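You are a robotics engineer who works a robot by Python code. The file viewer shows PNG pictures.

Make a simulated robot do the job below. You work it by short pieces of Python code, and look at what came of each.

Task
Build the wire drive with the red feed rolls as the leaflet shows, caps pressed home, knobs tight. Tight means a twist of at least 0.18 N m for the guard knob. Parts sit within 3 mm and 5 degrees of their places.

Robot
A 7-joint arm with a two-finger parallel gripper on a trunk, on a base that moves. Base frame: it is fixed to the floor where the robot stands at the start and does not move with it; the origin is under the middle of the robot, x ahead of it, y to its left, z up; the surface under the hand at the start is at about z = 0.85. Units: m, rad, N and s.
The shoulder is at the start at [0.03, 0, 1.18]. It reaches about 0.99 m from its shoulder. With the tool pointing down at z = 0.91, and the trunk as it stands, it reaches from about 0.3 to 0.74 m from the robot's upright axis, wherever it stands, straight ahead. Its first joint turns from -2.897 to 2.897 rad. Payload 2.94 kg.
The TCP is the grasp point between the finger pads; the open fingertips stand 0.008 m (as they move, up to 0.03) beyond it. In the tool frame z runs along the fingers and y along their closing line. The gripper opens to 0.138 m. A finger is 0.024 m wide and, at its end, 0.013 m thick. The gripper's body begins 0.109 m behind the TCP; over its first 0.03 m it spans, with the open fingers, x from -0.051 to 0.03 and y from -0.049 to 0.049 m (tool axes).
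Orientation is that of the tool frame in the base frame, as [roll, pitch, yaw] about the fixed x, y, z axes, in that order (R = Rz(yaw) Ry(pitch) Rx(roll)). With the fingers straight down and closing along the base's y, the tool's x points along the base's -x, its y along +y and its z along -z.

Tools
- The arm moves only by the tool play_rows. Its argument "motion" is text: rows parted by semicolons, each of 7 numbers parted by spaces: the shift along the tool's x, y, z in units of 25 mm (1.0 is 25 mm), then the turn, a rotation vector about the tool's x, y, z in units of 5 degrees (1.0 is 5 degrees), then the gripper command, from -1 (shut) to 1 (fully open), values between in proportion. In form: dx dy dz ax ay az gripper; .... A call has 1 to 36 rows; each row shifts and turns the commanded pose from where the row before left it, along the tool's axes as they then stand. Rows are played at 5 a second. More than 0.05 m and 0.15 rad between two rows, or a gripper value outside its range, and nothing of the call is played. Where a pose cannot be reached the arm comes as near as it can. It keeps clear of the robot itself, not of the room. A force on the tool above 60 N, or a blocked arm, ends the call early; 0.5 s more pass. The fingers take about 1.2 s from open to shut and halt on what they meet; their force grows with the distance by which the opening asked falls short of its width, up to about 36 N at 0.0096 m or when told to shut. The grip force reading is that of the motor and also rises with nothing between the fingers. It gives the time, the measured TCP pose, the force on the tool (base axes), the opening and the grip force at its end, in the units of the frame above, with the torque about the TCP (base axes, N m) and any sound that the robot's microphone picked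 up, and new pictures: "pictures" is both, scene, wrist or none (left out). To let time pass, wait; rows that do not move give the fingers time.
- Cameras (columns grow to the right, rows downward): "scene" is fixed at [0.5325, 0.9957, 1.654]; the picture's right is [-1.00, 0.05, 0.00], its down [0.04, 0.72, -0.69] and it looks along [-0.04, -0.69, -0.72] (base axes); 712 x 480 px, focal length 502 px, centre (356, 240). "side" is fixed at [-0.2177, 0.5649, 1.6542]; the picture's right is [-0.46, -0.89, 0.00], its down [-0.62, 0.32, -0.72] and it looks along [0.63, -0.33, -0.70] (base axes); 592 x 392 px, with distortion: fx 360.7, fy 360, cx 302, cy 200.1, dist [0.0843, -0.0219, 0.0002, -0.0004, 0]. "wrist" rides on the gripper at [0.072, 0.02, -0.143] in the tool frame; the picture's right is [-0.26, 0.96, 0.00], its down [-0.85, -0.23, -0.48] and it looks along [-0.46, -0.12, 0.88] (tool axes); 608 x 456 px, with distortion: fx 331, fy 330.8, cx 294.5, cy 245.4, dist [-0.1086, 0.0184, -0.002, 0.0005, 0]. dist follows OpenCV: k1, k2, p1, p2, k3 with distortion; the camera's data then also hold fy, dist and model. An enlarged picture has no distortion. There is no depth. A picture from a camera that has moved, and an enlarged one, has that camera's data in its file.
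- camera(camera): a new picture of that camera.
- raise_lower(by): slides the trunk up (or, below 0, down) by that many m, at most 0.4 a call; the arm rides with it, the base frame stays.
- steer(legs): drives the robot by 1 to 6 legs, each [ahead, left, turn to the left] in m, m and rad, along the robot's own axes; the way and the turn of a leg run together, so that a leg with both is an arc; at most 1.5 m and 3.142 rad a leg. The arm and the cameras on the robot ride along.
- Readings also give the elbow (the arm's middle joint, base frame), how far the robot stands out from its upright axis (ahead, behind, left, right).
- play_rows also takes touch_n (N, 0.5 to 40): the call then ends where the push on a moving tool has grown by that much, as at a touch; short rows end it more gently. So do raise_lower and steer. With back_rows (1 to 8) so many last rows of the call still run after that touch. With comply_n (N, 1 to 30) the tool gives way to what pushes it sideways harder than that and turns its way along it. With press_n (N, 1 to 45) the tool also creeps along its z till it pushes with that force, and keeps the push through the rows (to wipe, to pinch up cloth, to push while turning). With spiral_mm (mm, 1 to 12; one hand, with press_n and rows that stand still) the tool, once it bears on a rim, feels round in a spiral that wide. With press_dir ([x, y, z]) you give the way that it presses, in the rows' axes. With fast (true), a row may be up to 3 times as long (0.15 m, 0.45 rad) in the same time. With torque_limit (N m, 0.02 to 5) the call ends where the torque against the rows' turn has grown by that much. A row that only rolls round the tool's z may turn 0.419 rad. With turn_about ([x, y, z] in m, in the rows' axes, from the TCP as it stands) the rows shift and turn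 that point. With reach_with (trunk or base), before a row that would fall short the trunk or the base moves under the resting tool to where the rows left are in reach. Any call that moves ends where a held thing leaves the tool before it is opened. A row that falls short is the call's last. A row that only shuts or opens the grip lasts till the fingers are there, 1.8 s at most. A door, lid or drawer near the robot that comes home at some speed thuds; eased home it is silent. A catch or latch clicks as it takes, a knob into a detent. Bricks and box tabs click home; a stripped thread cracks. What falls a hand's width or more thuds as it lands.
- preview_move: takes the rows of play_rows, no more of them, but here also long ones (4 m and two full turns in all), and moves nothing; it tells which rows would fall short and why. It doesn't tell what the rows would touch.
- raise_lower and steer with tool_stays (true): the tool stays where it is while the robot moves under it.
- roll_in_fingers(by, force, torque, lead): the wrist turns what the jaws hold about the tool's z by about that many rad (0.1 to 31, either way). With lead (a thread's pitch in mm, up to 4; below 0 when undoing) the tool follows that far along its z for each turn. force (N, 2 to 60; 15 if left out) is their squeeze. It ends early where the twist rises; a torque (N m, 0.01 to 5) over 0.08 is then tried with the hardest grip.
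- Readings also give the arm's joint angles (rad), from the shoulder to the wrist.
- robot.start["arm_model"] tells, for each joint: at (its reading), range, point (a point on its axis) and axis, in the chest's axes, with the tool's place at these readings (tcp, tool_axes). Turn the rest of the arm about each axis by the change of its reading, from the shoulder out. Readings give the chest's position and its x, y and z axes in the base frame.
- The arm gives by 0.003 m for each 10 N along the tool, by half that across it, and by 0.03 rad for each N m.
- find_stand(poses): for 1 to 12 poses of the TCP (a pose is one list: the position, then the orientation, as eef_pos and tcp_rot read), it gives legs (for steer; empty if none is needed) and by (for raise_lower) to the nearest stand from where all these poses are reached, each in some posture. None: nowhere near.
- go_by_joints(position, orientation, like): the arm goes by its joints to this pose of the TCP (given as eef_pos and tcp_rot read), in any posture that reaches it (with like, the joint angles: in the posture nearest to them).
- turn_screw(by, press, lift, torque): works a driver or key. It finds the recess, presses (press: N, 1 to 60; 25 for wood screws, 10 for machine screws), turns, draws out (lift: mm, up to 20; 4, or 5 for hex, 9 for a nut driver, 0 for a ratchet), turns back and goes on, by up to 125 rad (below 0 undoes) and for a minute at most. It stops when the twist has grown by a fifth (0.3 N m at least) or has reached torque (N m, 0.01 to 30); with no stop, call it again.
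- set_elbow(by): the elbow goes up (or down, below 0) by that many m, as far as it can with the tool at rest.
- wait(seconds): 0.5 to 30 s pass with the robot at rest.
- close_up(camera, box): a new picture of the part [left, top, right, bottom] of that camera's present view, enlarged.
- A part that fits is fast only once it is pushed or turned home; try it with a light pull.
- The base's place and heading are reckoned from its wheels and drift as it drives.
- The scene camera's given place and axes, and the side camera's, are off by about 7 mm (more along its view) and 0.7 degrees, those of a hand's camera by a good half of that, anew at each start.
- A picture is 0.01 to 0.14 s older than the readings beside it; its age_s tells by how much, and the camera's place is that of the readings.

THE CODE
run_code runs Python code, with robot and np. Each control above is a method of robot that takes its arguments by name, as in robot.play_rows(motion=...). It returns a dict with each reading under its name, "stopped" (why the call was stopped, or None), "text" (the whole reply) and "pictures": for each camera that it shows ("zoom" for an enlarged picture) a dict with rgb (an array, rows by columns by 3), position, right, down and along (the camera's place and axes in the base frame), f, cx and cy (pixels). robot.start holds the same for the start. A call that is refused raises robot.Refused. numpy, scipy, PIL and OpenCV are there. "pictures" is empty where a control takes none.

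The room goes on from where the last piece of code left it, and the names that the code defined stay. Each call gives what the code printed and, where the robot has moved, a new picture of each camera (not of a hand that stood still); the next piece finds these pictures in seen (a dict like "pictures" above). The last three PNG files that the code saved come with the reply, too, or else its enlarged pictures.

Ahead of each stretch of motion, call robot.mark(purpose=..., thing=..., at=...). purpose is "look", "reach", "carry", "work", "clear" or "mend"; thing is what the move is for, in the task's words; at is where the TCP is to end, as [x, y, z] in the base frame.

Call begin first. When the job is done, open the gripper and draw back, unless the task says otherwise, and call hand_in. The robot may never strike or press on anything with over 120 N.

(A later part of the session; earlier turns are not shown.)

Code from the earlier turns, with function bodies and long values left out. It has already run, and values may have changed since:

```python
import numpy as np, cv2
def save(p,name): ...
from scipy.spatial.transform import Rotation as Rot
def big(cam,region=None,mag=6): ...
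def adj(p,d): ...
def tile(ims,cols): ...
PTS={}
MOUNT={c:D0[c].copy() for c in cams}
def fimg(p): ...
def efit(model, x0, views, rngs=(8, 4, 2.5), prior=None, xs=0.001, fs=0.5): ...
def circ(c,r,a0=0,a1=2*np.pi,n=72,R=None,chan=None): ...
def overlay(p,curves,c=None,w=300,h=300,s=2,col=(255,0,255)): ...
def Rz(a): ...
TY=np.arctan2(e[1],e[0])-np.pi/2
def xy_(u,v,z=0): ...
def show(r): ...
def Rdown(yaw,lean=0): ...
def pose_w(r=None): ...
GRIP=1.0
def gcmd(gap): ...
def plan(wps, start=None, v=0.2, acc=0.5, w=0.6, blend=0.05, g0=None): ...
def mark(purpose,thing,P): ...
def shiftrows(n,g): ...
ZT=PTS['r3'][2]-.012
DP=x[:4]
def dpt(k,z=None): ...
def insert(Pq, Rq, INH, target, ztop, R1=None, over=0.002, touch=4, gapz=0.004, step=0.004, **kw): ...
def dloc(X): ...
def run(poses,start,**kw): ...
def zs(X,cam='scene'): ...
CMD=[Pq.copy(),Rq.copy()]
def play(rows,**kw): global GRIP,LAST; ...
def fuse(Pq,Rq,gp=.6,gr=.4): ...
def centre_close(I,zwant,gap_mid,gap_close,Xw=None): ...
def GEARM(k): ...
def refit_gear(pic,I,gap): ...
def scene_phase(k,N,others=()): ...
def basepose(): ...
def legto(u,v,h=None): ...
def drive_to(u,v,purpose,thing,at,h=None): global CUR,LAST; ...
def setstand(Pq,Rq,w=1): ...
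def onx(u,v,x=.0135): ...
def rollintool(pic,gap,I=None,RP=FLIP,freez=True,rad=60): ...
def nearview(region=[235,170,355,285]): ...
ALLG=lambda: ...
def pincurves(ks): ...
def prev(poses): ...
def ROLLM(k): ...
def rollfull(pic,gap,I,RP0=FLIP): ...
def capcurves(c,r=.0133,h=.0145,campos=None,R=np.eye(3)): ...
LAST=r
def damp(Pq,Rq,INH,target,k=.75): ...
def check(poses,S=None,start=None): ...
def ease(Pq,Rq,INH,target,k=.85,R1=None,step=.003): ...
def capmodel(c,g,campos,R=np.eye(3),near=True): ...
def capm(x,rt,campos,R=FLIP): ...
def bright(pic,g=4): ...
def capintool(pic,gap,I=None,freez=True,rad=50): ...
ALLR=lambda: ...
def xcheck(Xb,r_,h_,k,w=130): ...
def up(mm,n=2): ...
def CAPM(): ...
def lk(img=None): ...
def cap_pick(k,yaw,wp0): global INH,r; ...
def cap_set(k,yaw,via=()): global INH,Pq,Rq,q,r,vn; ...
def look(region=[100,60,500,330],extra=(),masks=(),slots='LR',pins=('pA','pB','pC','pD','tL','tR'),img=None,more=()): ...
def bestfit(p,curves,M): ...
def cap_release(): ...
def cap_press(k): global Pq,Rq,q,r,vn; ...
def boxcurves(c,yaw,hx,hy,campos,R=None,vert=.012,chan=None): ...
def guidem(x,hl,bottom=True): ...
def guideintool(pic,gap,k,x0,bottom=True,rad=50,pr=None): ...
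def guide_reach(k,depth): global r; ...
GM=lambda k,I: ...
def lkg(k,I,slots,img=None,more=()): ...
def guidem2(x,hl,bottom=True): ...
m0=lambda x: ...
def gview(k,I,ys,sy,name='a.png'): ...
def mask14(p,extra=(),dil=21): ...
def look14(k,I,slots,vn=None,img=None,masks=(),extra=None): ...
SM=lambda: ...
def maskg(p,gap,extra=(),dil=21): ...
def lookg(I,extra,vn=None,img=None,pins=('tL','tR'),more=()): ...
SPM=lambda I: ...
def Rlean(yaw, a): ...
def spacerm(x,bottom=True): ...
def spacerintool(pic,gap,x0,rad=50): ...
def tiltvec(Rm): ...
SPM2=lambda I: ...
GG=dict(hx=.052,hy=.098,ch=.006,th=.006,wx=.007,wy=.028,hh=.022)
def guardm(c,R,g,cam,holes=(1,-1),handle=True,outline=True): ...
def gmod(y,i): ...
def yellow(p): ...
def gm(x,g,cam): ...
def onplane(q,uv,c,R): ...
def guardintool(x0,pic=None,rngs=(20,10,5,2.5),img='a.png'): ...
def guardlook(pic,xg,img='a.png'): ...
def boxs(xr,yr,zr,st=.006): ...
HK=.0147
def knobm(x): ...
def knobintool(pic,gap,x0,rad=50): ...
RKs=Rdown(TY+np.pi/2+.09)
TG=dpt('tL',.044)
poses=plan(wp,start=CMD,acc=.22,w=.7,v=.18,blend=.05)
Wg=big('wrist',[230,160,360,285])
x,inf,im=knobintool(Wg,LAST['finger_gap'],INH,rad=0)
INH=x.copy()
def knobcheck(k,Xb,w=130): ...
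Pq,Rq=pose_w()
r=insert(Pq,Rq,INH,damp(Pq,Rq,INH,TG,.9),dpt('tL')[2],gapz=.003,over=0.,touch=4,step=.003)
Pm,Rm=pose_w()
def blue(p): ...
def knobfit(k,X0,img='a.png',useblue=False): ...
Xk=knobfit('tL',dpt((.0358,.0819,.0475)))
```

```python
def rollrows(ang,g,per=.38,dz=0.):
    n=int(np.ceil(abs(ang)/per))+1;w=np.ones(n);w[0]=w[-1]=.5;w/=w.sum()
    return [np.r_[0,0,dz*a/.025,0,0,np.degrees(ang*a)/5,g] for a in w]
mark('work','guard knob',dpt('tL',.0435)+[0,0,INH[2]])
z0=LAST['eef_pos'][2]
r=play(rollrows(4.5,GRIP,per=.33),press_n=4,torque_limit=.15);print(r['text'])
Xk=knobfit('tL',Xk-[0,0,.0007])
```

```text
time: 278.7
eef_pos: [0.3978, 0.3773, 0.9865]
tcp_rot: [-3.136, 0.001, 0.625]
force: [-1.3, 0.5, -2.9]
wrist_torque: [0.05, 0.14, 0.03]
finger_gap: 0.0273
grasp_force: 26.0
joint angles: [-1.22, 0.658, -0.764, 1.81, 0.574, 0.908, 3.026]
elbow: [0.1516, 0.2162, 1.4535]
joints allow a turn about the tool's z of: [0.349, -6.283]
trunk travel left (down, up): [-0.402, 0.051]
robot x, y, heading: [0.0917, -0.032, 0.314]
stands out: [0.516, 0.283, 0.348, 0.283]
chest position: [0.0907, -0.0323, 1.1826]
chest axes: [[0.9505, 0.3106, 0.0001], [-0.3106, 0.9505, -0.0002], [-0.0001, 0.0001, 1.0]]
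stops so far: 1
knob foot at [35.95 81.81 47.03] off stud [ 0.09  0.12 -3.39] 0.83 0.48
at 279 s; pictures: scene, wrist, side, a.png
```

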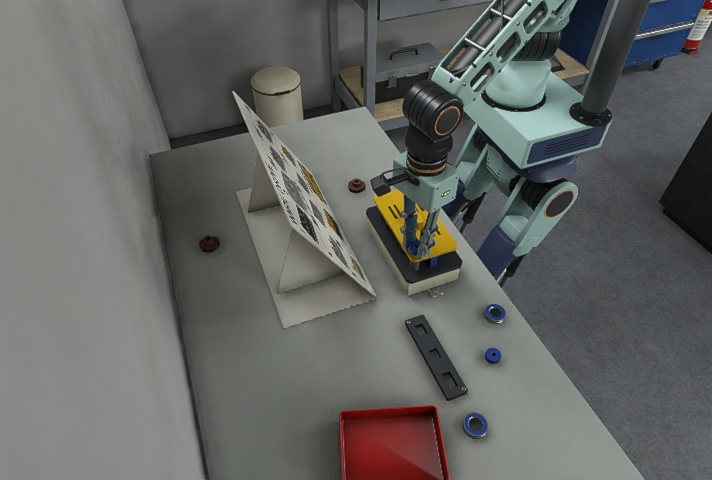

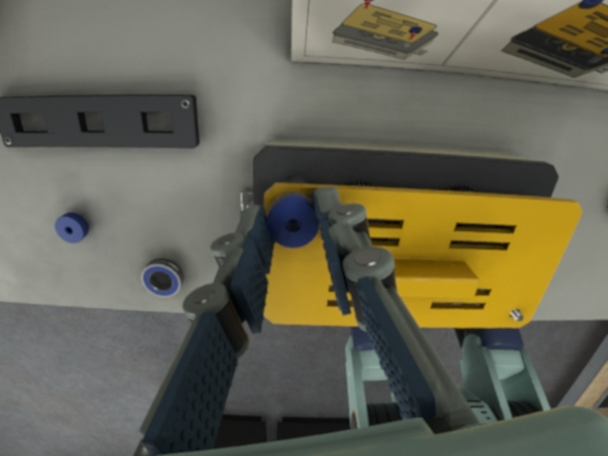

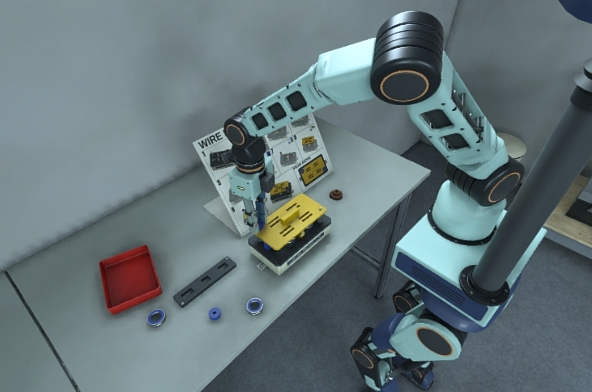

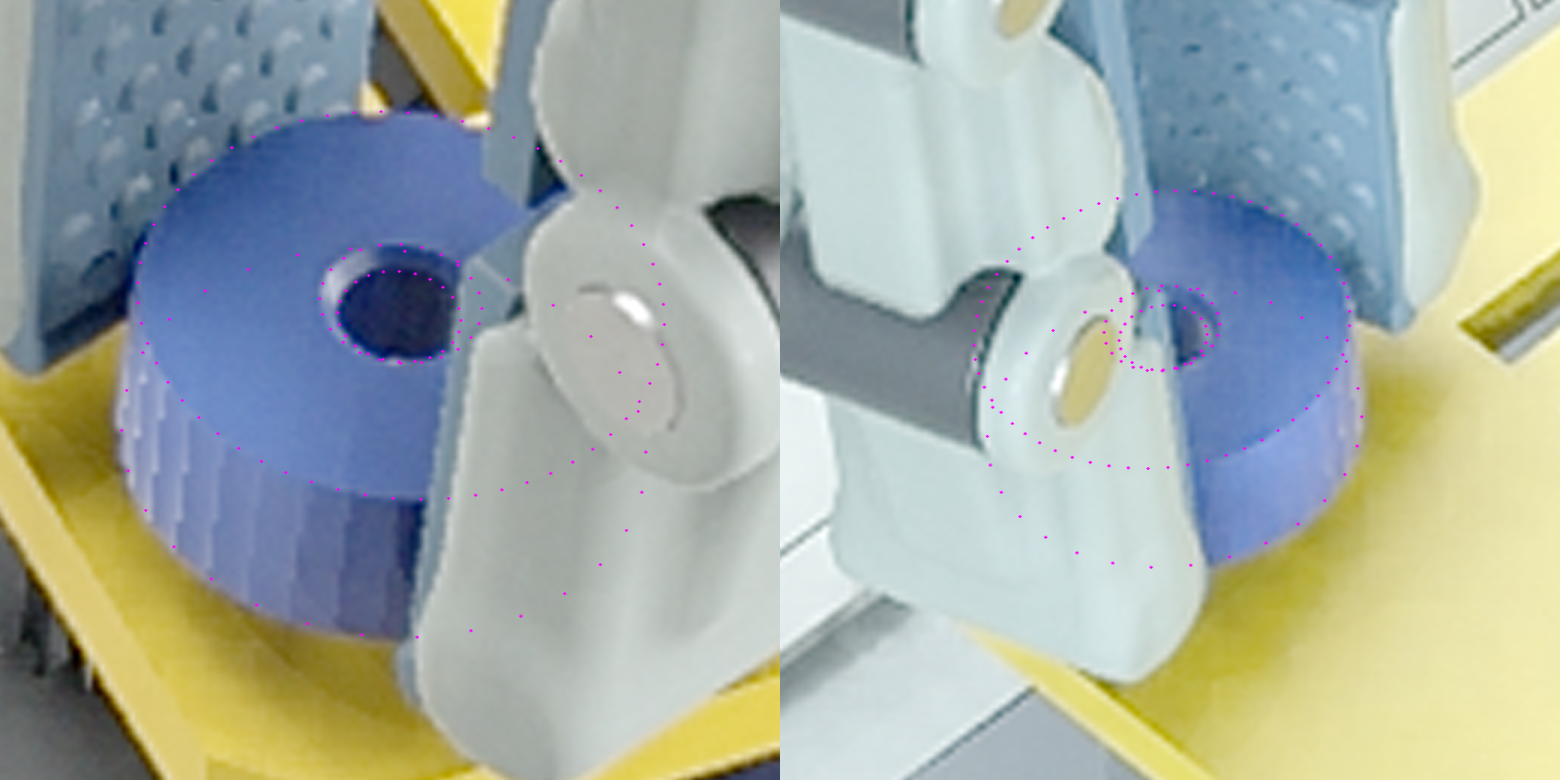

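```python
V=[zs(dpt((0,0,.044)),cam) for cam in('scene','side')]
r=play(shiftrows(1,gcmd(.037))+rollrows(-3.7,gcmd(.037),per=.39));print(r['text'])
Xk=knobfit('tL',Xk)
Wg=big('wrist',[230,160,360,285]);fimg(Wg);Pm,Rm=pose_w()
x,inf,im=knobintool(Wg,LAST['finger_gap'],[0,0,Pm[2]-Xk[2]],rad=40)
```

```text
time: 281.8
eef_pos: [0.3982, 0.3768, 0.9884]
tcp_rot: [3.14, -0.001, -1.96]
force: [0.5, 0.3, -1.1]
wrist_torque: [0.03, 0.03, -0.01]
finger_gap: 0.0374
grasp_force: 0.1
joint angles: [-0.62, 0.527, 0.03, 1.805, -0.017, 0.813, -0.209]
elbow: [0.2451, 0.1459, 1.478]
joints allow a turn about the tool's z of: [4.014, -3.665]
trunk travel left (down, up): [-0.402, 0.051]
robot x, y, heading: [0.0918, -0.032, 0.314]
stands out: [0.476, 0.283, 0.346, 0.283]
chest position: [0.091, -0.0324, 1.1826]
chest axes: [[0.9506, 0.3104, -0.0002], [-0.3104, 0.9506, 0.0001], [0.0002, 0.0, 1.0]]
stops so far: 1
knob foot at [35.88 81.62 46.87] off stud [ 0.02 -0.08 -3.55] 0.78 0.44
knob in tool [-0.17  2.44 36.91] 0.36 1.48
at 282 s; pictures: scene, wrist, side, a.png
```

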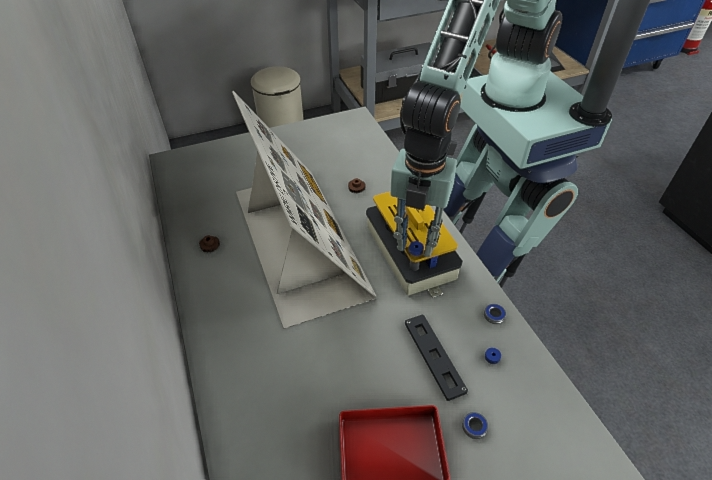

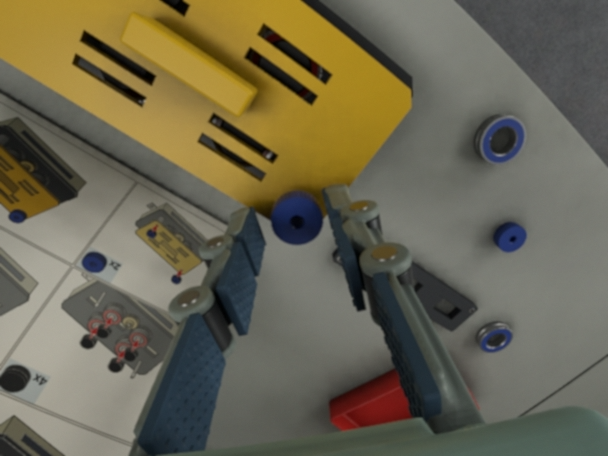

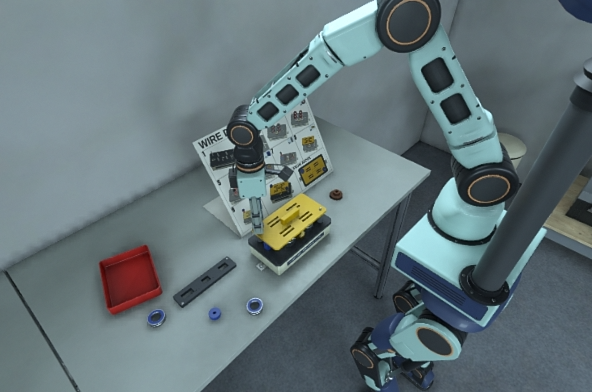

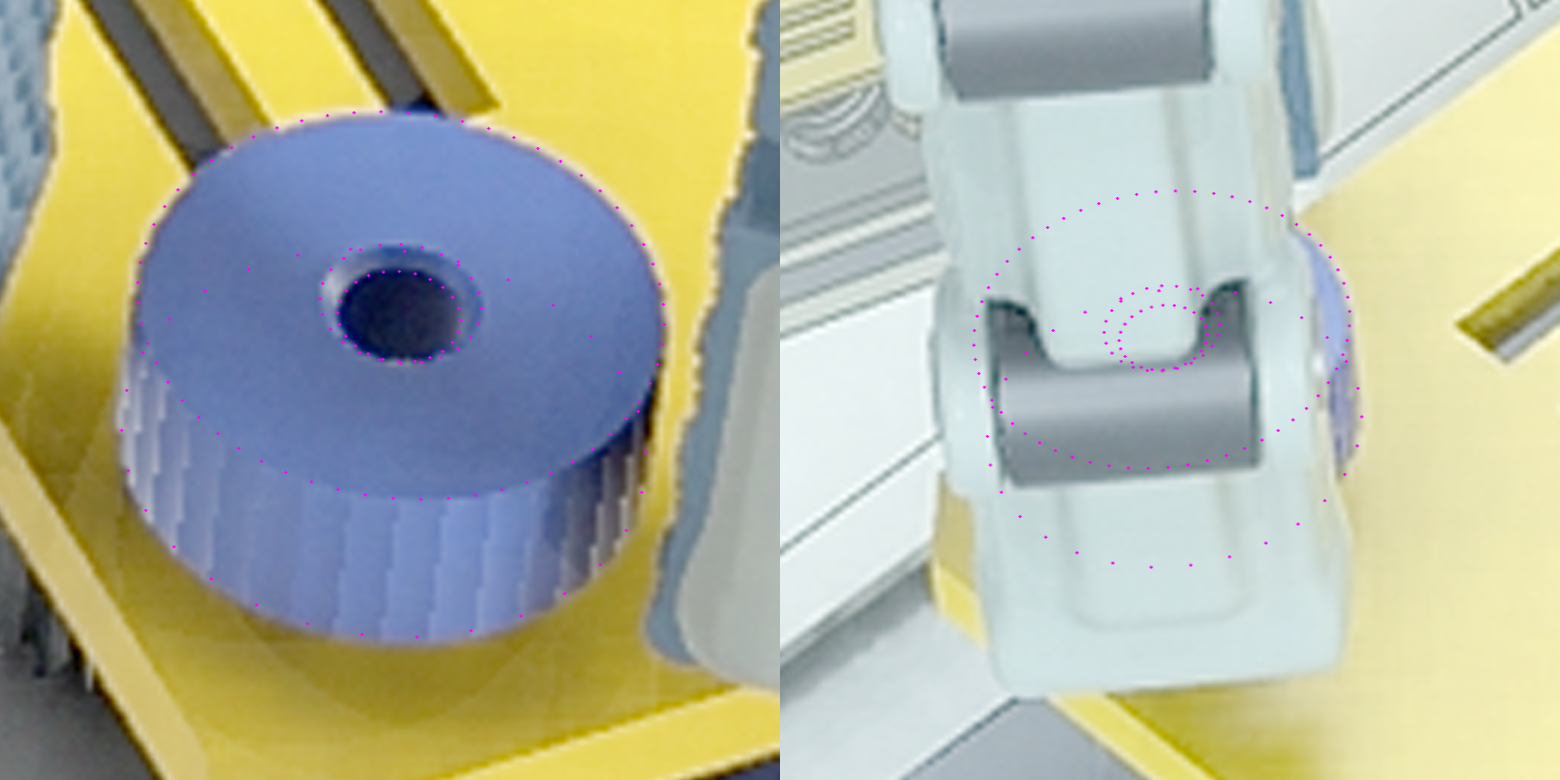

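```python
r=play([np.r_[-.0001/.025,.0018/.025,.0023/.025,0,0,0,gcmd(.033)]]);show(r)
r=robot.roll_in_fingers(by=28,force=15,torque=.26,lead=1.1);LAST=r;print(r['text'])
CMD[:]=list(pose_w());GRIP=gcmd(r['finger_gap'])
Xk=knobfit('tL',dpt('tL',.0437))
```

```text
t 282.4 pos [0.396  0.3777 0.9849] rot [ 3.141e+00 -2.000e-03 -1.955e+00] F [-0.5, 0.1, -0.4] Tq [0.02, 0.0, -0.01] gap 0.0331 gf 0.1 stop None
time: 354.4
eef_pos: [0.3972, 0.3778, 0.9834]
tcp_rot: [-3.139, -0.014, 3.053]
force: [0.4, 0.4, 0.2]
mean force: [-0.01, -0.07, 0.02]
wrist_torque: [0.0, 0.03, 0.0]
finger_gap: 0.0412
grasp_force: 0.1
joint angles: [-0.73, 0.543, -0.11, 1.803, 0.093, 0.81, 0.974]
elbow: [0.2293, 0.1638, 1.4734]
trunk travel left (down, up): [-0.402, 0.051]
robot x, y, heading: [0.0918, -0.032, 0.314]
stands out: [0.475, 0.283, 0.363, 0.283]
chest position: [0.0909, -0.0324, 1.1826]
chest axes: [[0.9506, 0.3104, 0.0], [-0.3104, 0.9506, 0.0], [0.0, 0.0, 1.0]]
stops so far: 1
fingers rolled: 20.769
strokes: 9
stopped: the twist at the wrist rose to the torque asked for
knob foot at [36.97 81.1  42.29] off stud [ 1.11 -0.6  -8.13] 0.89 0.49
at 354 s; pictures: scene, wrist, side, a.png
```

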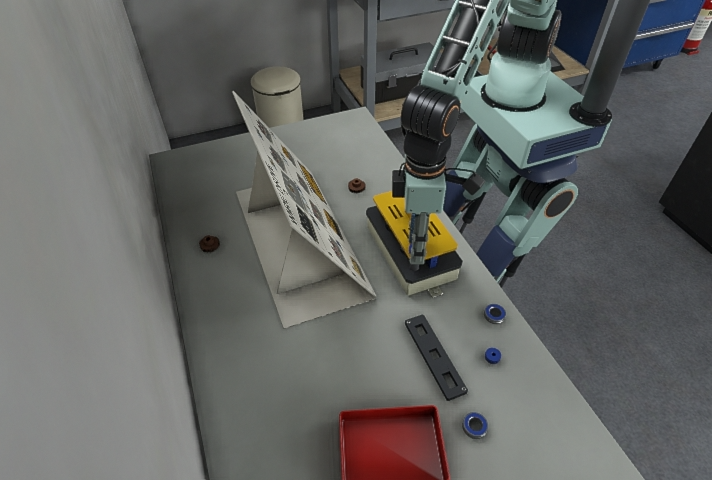

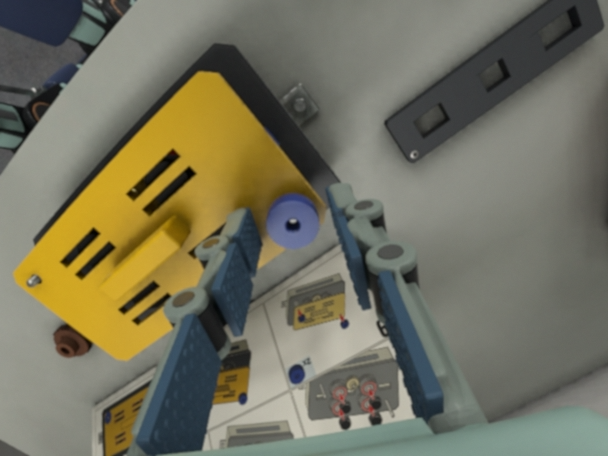

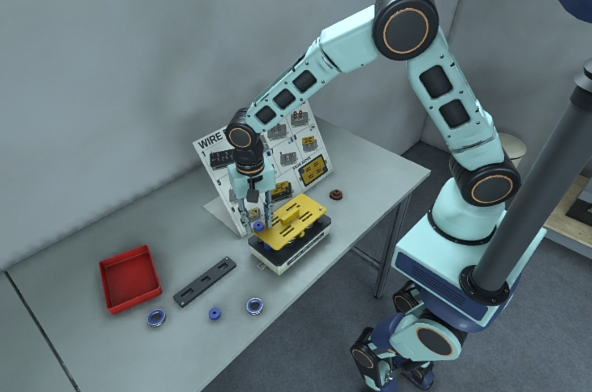

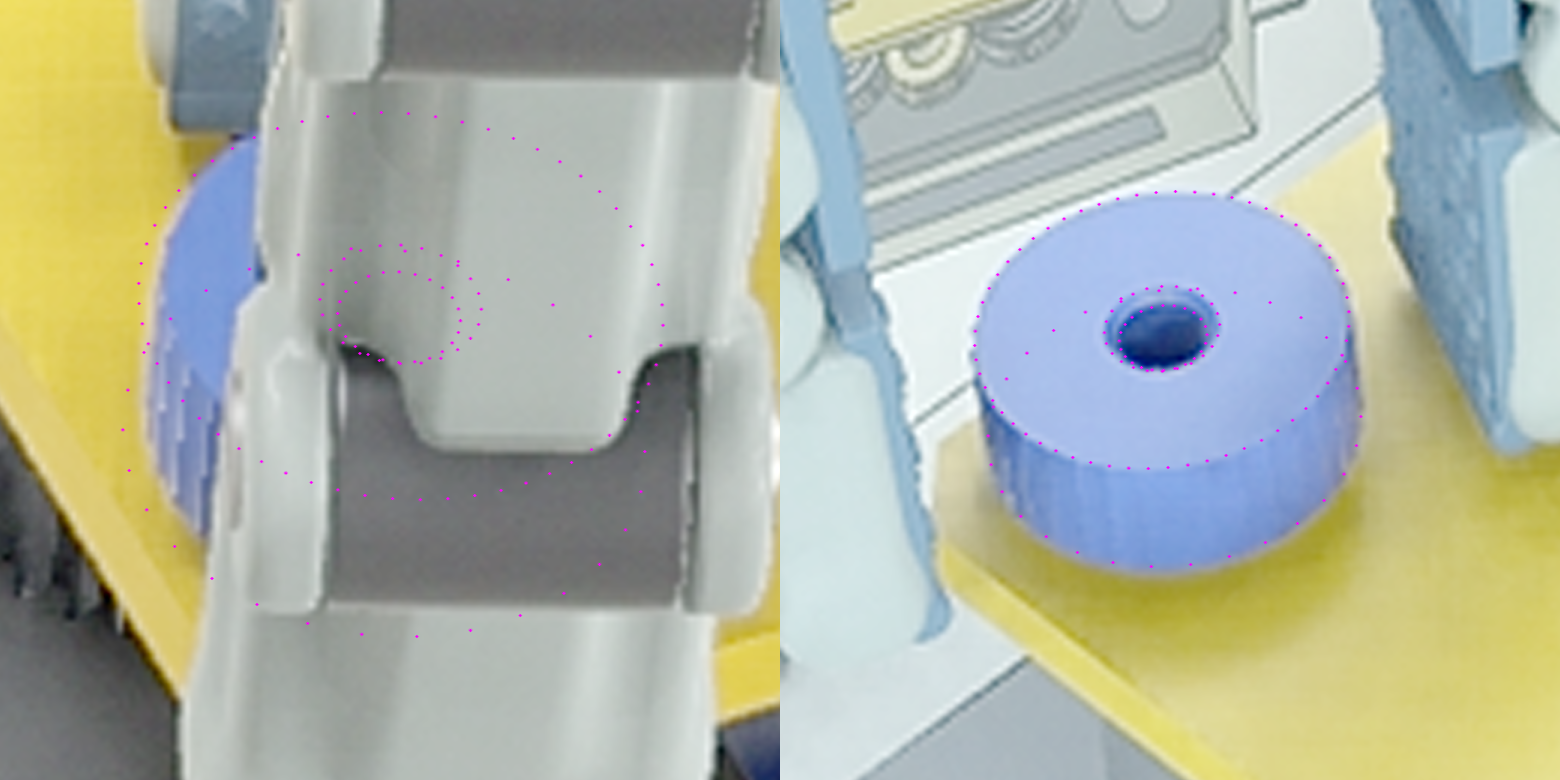

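```python
def knobz(k,z0,cams=('side',)):
    V=[bright(zs(dpt(k),cam)) for cam in cams];B=dpt(k,0)+Rz(DP[3])@[.00009,.00013,0]
    m=lambda y,i:[circ(B+[0,0,y[0]+HK],.01365,n=60),circ(B+[0,0,y[0]+HK-.001],.0032,n=24),circ(B+[0,0,y[0]+HK],.0042,n=24)]
    y,inf=efit(m,[z0],V,rngs=(3,2,1.2),fs=.3);print(k,cams,'foot z %.2f'%(y[0]*1000),round(inf['inl'],2));return y[0]
knobz('tL',.0435)
def guardfit(img='a.png'):
    V=[]
    for cam,box in(('scene',[378,180,465,268]),('side',[243,188,335,255])):
        p=big(cam,box);p['cam']=cam;V.append(adj(p,MOUNT[cam]))
    Vy=[yellow(p) for p in V];c0=dpt((.0005,.0005,.0437))
    def m(y,i):
        R=Rz(DP[3])@Rot.from_rotvec(y[3:]).as_matrix();c=c0+Rz(DP[3])@y[:3];cv=guardm(c,R,GG,V[i]['position'],holes=(),handle=False);L=lambda a,b:c+R@[a,b,0]
        cl=R.T@(V[i]['position']-c);out=[]
        for X,T_,ch in cv:   # edges that face the camera show their lower rim against the background
            mid=R.T@(X.mean(0)-c);t=R.T@T_[0];n=np.array([t[1],-t[0],0]);n*=np.sign(n@mid)
            out.append((X-R[:,2]*GG['th'],T_,ch) if n@(cl-mid)>0 else (X,T_,ch))
        return out
    y=np.zeros(6)
    y,inf=efit(m,y,Vy,rngs=(5,3,1.5),fs=.3);print('guard offset',(y*1000).round(2),'top z %.2f'%(43.7+y[2]*1000),round(inf['inl'],2),round(inf['med'],2))
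    save(tile([overlay(V[i],m(y,i),c0,560,520,1) for i in(0,1)],2),img) if img else None;return y
yg=guardfit(None)
Wg=big('wrist',[230,160,360,285]);fimg(Wg);save(cv2.resize(bright(Wg)['rgb'],None,fx=1.3,fy=1.3),'b.png')
```

```text
tL ('side',) foot z 43.56 0.97
guard offset [ 0.2   0.19 -0.49 -3.51 -1.91 -1.51] top z 43.21 0.92 0.15
at 354 s; pictures: b.png
```

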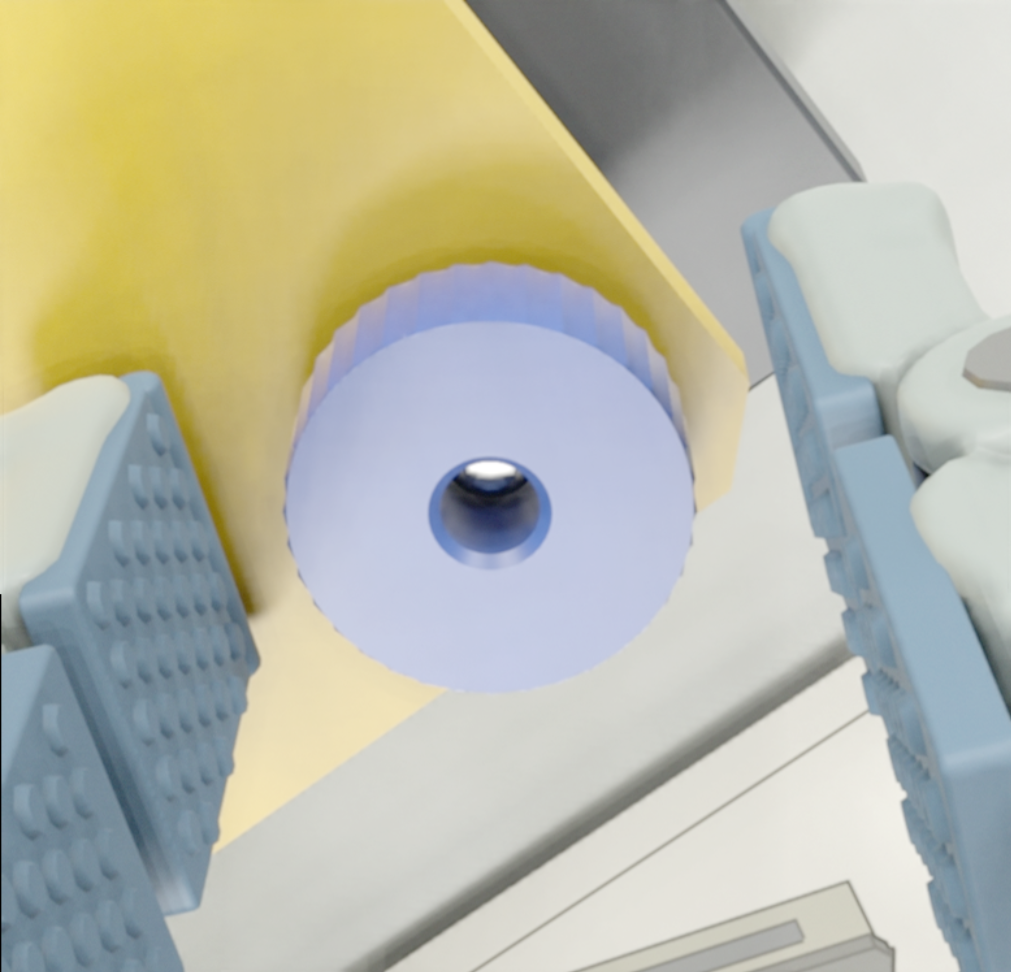

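```python
Pm,Rm=pose_w();Pv=dpt('tL',.0436)+[0,0,.0349];CMD[:]=[(Pm+Pv)/2,Rm]
RK=Rdown(TY+np.pi/2+.09);G=np.r_[PTS['k2'][:2],ZT+.037]
wp=[(np.r_[CMD[0][:2],1.02],CMD[1],GRIP),(np.r_[G[:2],.99],RK,gcmd(.047)),(G,RK,gcmd(.044))]
poses=plan(wp,start=CMD,acc=.3,w=.72,v=.18,blend=.05);check(poses);prev(poses)
for P,R,g in poses: print(dloc(P+R[:,2]*.03).round(0),end=' ')
mark('reach','second guard knob',G);r=run(poses,CMD);assert not r['stopped']
Wg=big('wrist',[230,160,360,285]);fimg(Wg)
Pm,Rm=pose_w();exp_=Rm.T@(np.r_[PTS['k2'][:2],ZT]-Pm);print(exp_*1000)
x,inf,im=knobintool(Wg,LAST['finger_gap'],exp_);save(cv2.resize(im,None,fx=1.5,fy=1.5),'a.png')
```

```text
rows 22 clear: hand-leaflet 0.099 at [0.498 0.226 0.986] forearm-leaflet 0.225 wall 0.392 reach 0.495..0.597 elbow out 0.201
every row is in reach
[36. 82. 54.] [36. 82. 72.] [32. 96. 83.] [ 31. 100.  83.] [ 27. 114.  81.] [ 22. 128.  79.] [ 18. 141.  77.] [ 14. 155.  75.] [ 10. 169.  73.] [  6. 183.  71.] [  2. 197.  68.] [ -2. 211.  66.] [ -7. 225.  64.] [-11. 239.  62.] [-13. 248.  61.] [-16. 255.  58.] [-18. 262.  55.] [-23. 280.  37.] [-25. 287.   3.] [-25. 287. -25.] [-25. 287. -43.] [-25. 287. -48.] t 359.3 pos [0.2749 0.5539 0.8846] rot [ 3.138 -0.004 -1.152] F [0.0, 0.4, -0.2] Tq [0.04, 0.03, -0.02] gap 0.0444 gf 0.0 stop None
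 rows 22 err mm [ 0.86  1.19 -1.69] rot err [-5.1  1.6  7. ] elbow [0.324 0.168 1.354] J [-0.794, 0.981, 0.325, 1.339, -0.353, 0.883, -0.463]
[ 0.58197836  1.15234247 35.31739107]
knob in tool [ 0.1   1.89 35.32] 0.63 0.78
at 359 s; pictures: scene, wrist, side, a.png
```

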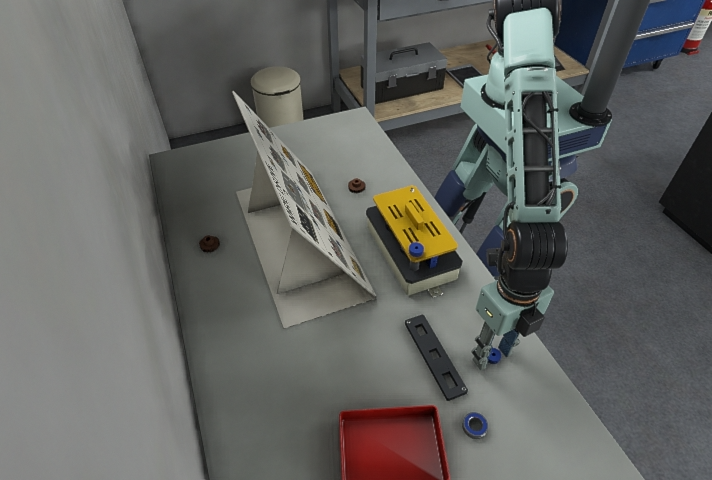

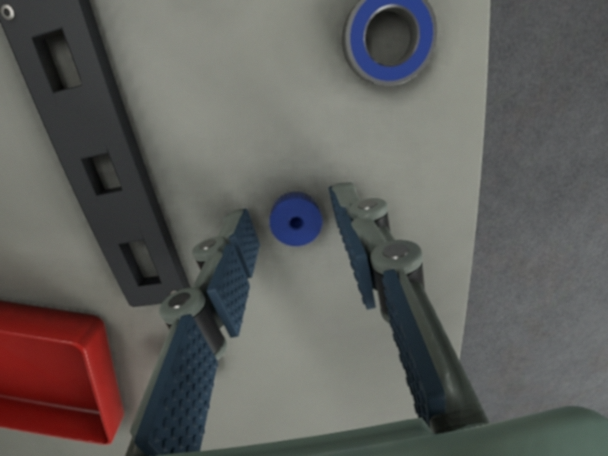

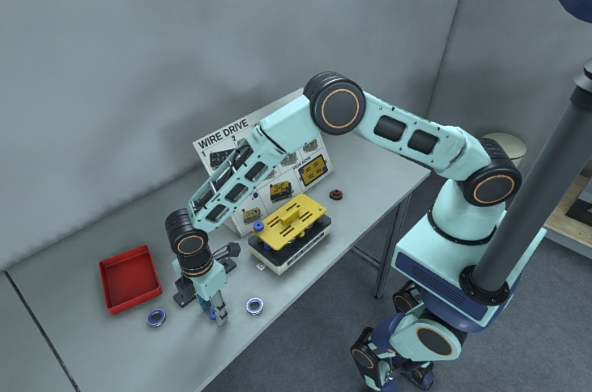

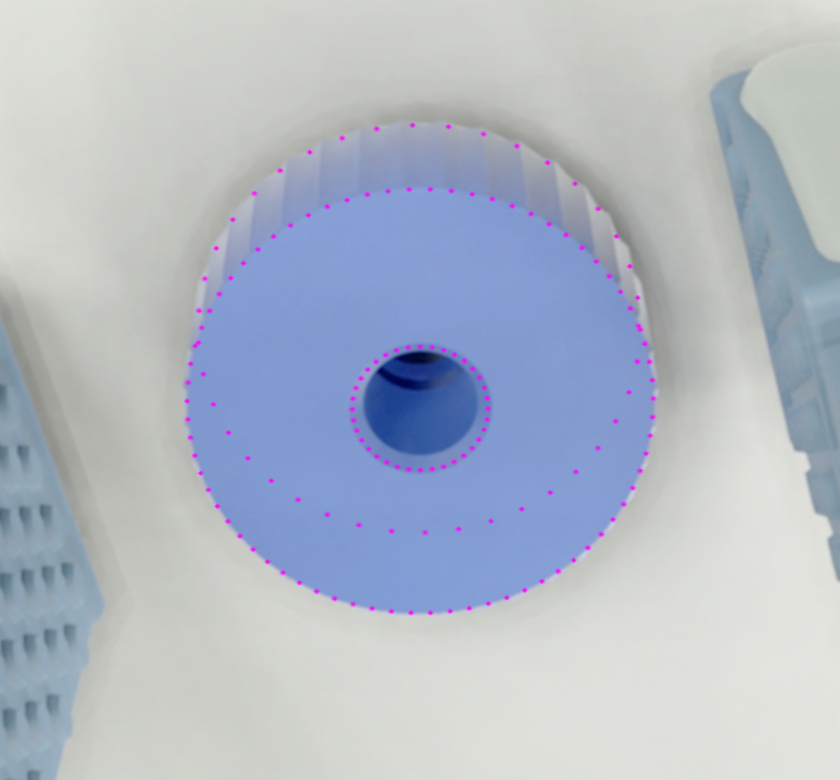

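```python
Pm,Rm=pose_w();fuse(Pm,Rm,gp=.6,gr=.25)
r=centre_close(np.array([.0001,.0017,.0353]),.0343,.034,.019)
Wg=big('wrist',[230,160,360,285]);fimg(Wg)
Pm,Rm=pose_w();zz=Pm[2]-ZT;print('z',zz)
x,inf,im=knobintool(Wg,LAST['finger_gap'],[0,.00023,(zz+.0343)/2],rad=20)
assert abs(r['finger_gap']-.0273)<.001 and np.abs(x[:2]).max()<.0015
INH=x.copy();TG=dpt('tR',.044);Hv=dpt('tR')+[0,0,.008]-RKs@INH
P,R=CMD
wp=[(np.r_[P[:2],.97],R,None),(xy_(.44,.29,1.025),RKs,None),(np.r_[Hv[:2],1.025],RKs,None),(Hv,None,None)]
poses=plan(wp,start=CMD,acc=.3,w=.7,v=.2,blend=.06);c=check(poses);prev(poses);assert c[5]>.07
for P,R,g in poses: print(dloc(P+R@INH).round(0),end=' ')
mark('carry','second guard knob',TG-RKs@INH);r=run(poses,CMD);assert not r['stopped']
Pm,Rm=pose_w();print(dloc(Pm+Rm@INH))
save(tile(knobcheck('tR',Pm+Rm@INH),2),'a.png')
```

```text
actual-cmd [ 0.86  1.19 -1.69] [-5.1  1.6  7. ]
t 360.0 pos [0.2741 0.5536 0.8833] rot [ 3.14  -0.004 -1.152] F [0.2, -0.4, 1.2] Tq [0.0, 0.03, 0.0] gap 0.028 gf 28.6 stop None
z 0.03401041277792327
knob in tool [ 0.98  0.23 34.16] 0.56 0.53
rows 16 clear: hand-leaflet 0.149 at [0.425 0.063 0.997] forearm-leaflet 0.297 wall 0.461 reach 0.353..0.597 elbow out 0.089
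every row is in reach
[-26. 286. -49.] [-26. 286. -33.] [-26. 286.  -6.] [-25. 273.  28.] [-24. 242.  49.] [-23. 206.  62.] [-23. 170.  75.] [-23. 133.  83.] [-25.  95.  86.] [-27.  57.  86.] [-29.  19.  86.] [-32. -19.  86.] [-34. -55.  86.] [-36. -80.  80.] [-36. -82.  64.] [-36. -82.  58.] t 363.7 pos [0.3784 0.1997 0.9979] rot [-3.140e+00 -2.000e-03 -1.157e+00] F [-0.1, 0.0, 0.2] Tq [0.0, -0.05, 0.01] gap 0.028 gf 28.8 stop None
 rows 16 err mm [-0.65 -0.78  0.7 ] rot err [-1.2 -2.3  2. ] elbow [ 0.212 -0.05   1.528] J [-0.073, 0.206, 0.346, 2.3, -0.119, 0.651, -1.162]
[-36.66523112 -82.2869131   59.12057216]
at 364 s; pictures: scene, wrist, side, a.png
```

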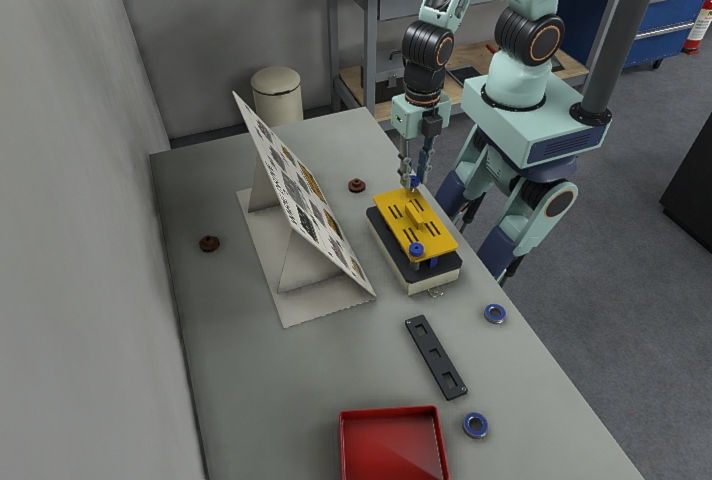

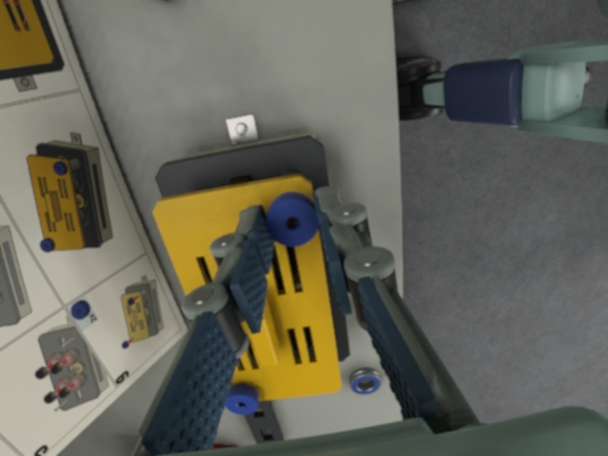

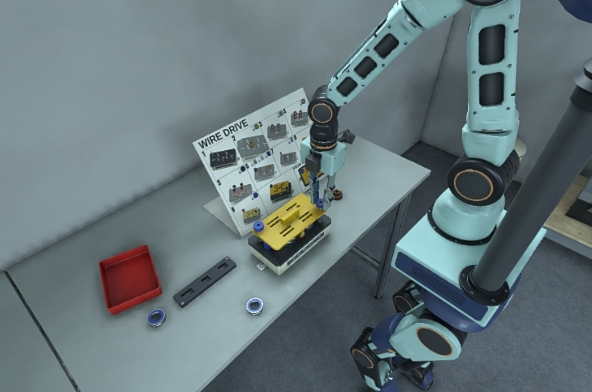

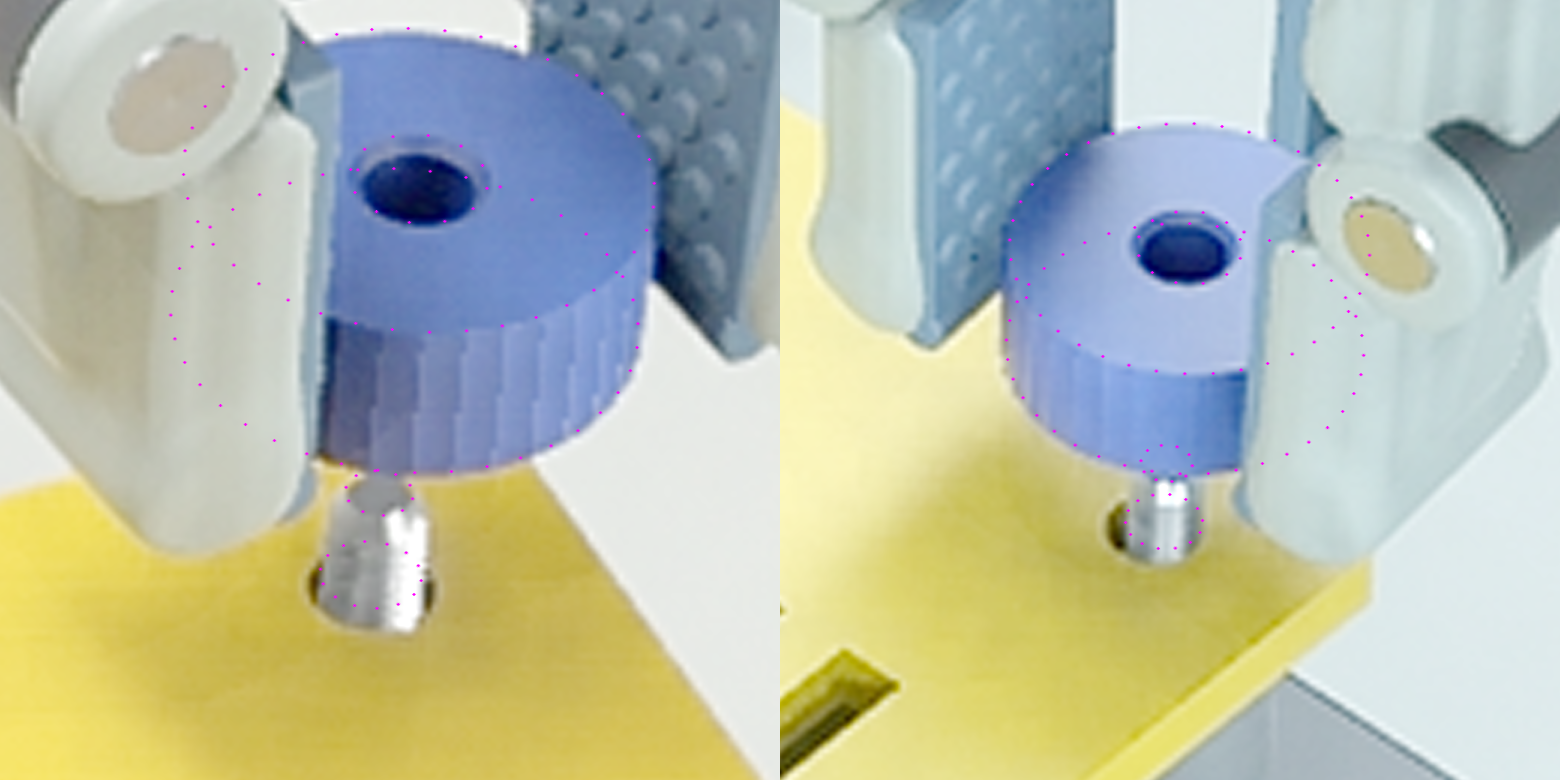

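```python
Xk=knobfit('tR',Pm+Rm@INH,img=None);Pq=Xk-Rm@INH;Rq=Rm
r=insert(Pq,Rq,INH,damp(Pq,Rq,INH,TG,.85),dpt('tR')[2],gapz=.003,over=0.,touch=4,step=.003)
Xk=knobfit('tR',dpt('tR',.0479))
```

```text
knob foot at [-36.45 -81.76  59.46] off stud [-0.59 -0.06  9.05] 0.92 0.45
t 365.5 pos [0.3791 0.2001 0.987 ] rot [-3.140e+00 -2.000e-03 -1.157e+00] F [0.3, -0.9, 0.2] Tq [-0.04, 0.03, 0.0] gap 0.028 gf 29.2 stop stopped in row 6: the force on the tool changed by as much as was asked; the commanded pose now lies on the row's line, as far along as the tool got
went down 10.9 of 15.5 mm to seat
knob foot at [-35.85 -81.58  47.99] off stud [ 0.01  0.12 -2.42] 0.91 0.45
at 365 s; pictures: scene, wrist, side, a.png
```

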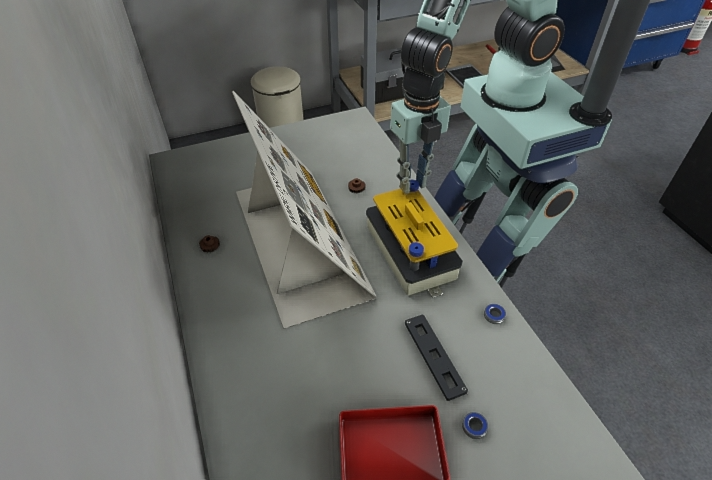

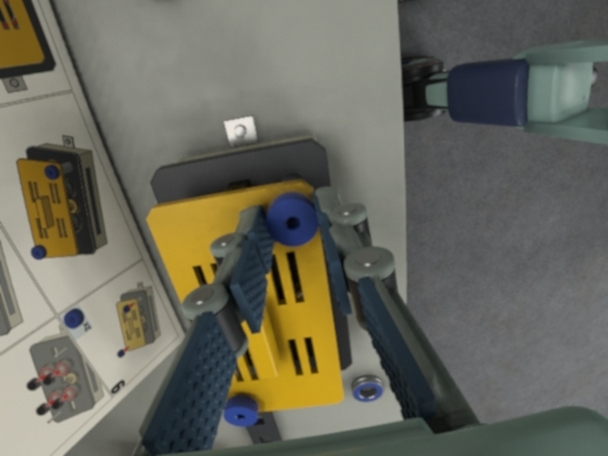

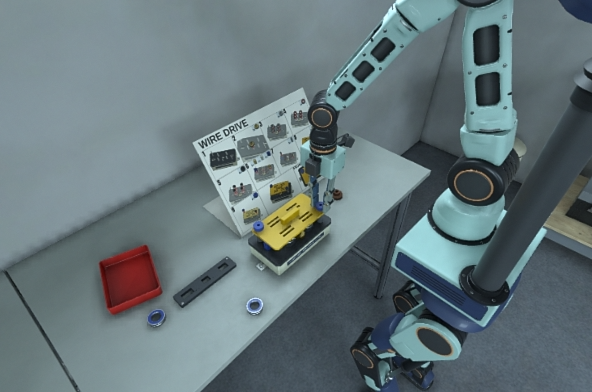

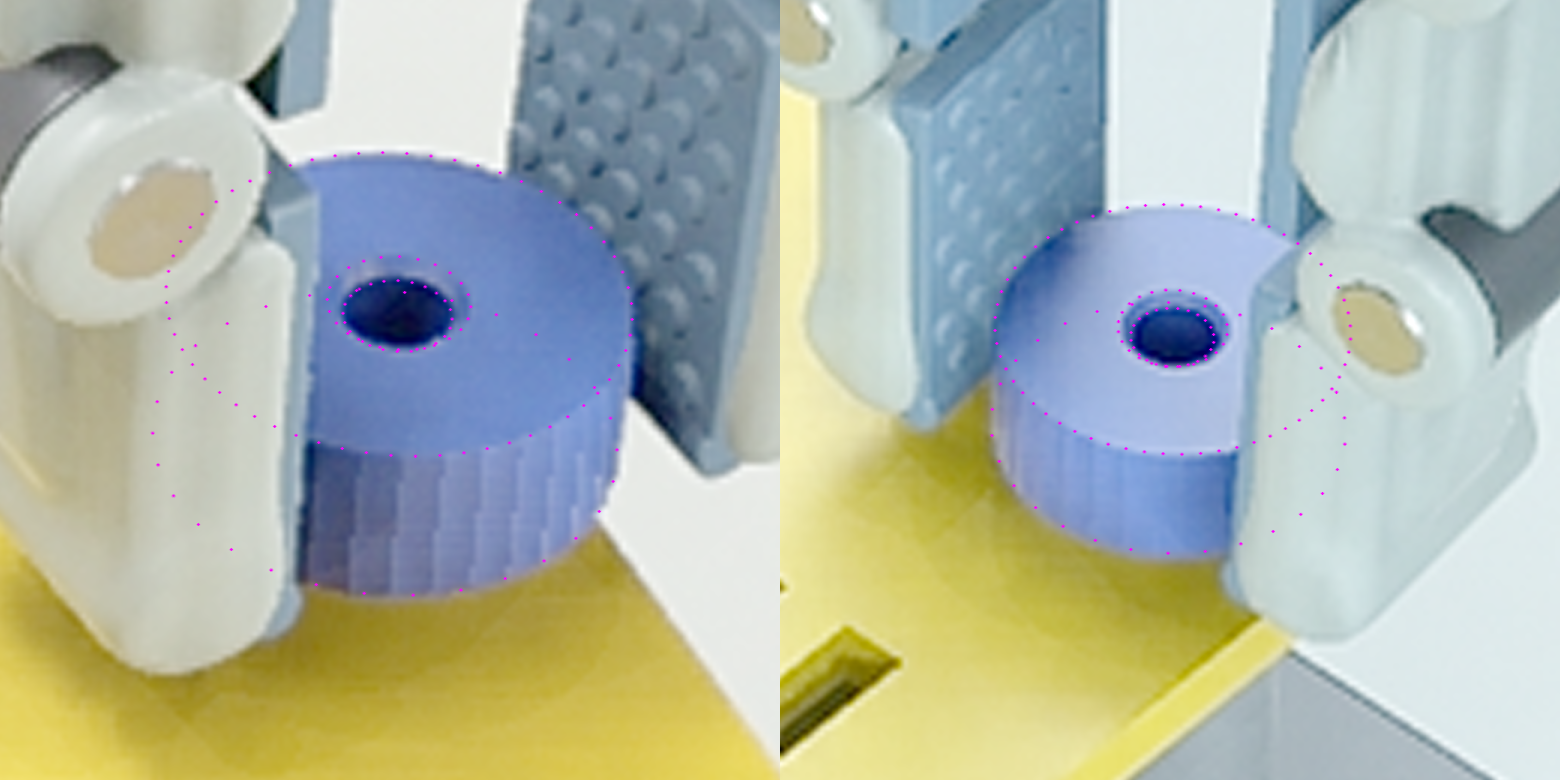

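```python
mark('work','second guard knob',dpt('tR',.0435)+[0,0,INH[2]])
r=play(rollrows(1.26,GRIP,per=.141),press_n=4,torque_limit=.15,turn_about=[float(INH[0]),float(INH[1]),.03]);show(r);print(r['joint angles'])
Xk=knobfit('tR',Xk-[0,0,.0003])
```

```text
t 367.9 pos [0.38   0.1998 0.9864] rot [ 3.141  0.005 -2.418] F [0.6, 3.0, 3.5] Tq [0.05, 0.0, 0.03] gap 0.028 gf 28.7 stop None
[-0.281, 0.223, 0.117, 2.309, -0.044, 0.607, 0.023]
knob foot at [-36.62 -83.1   46.36] off stud [-0.76 -1.41 -4.06] 0.78 0.54
at 368 s; pictures: scene, wrist, side, a.png
```

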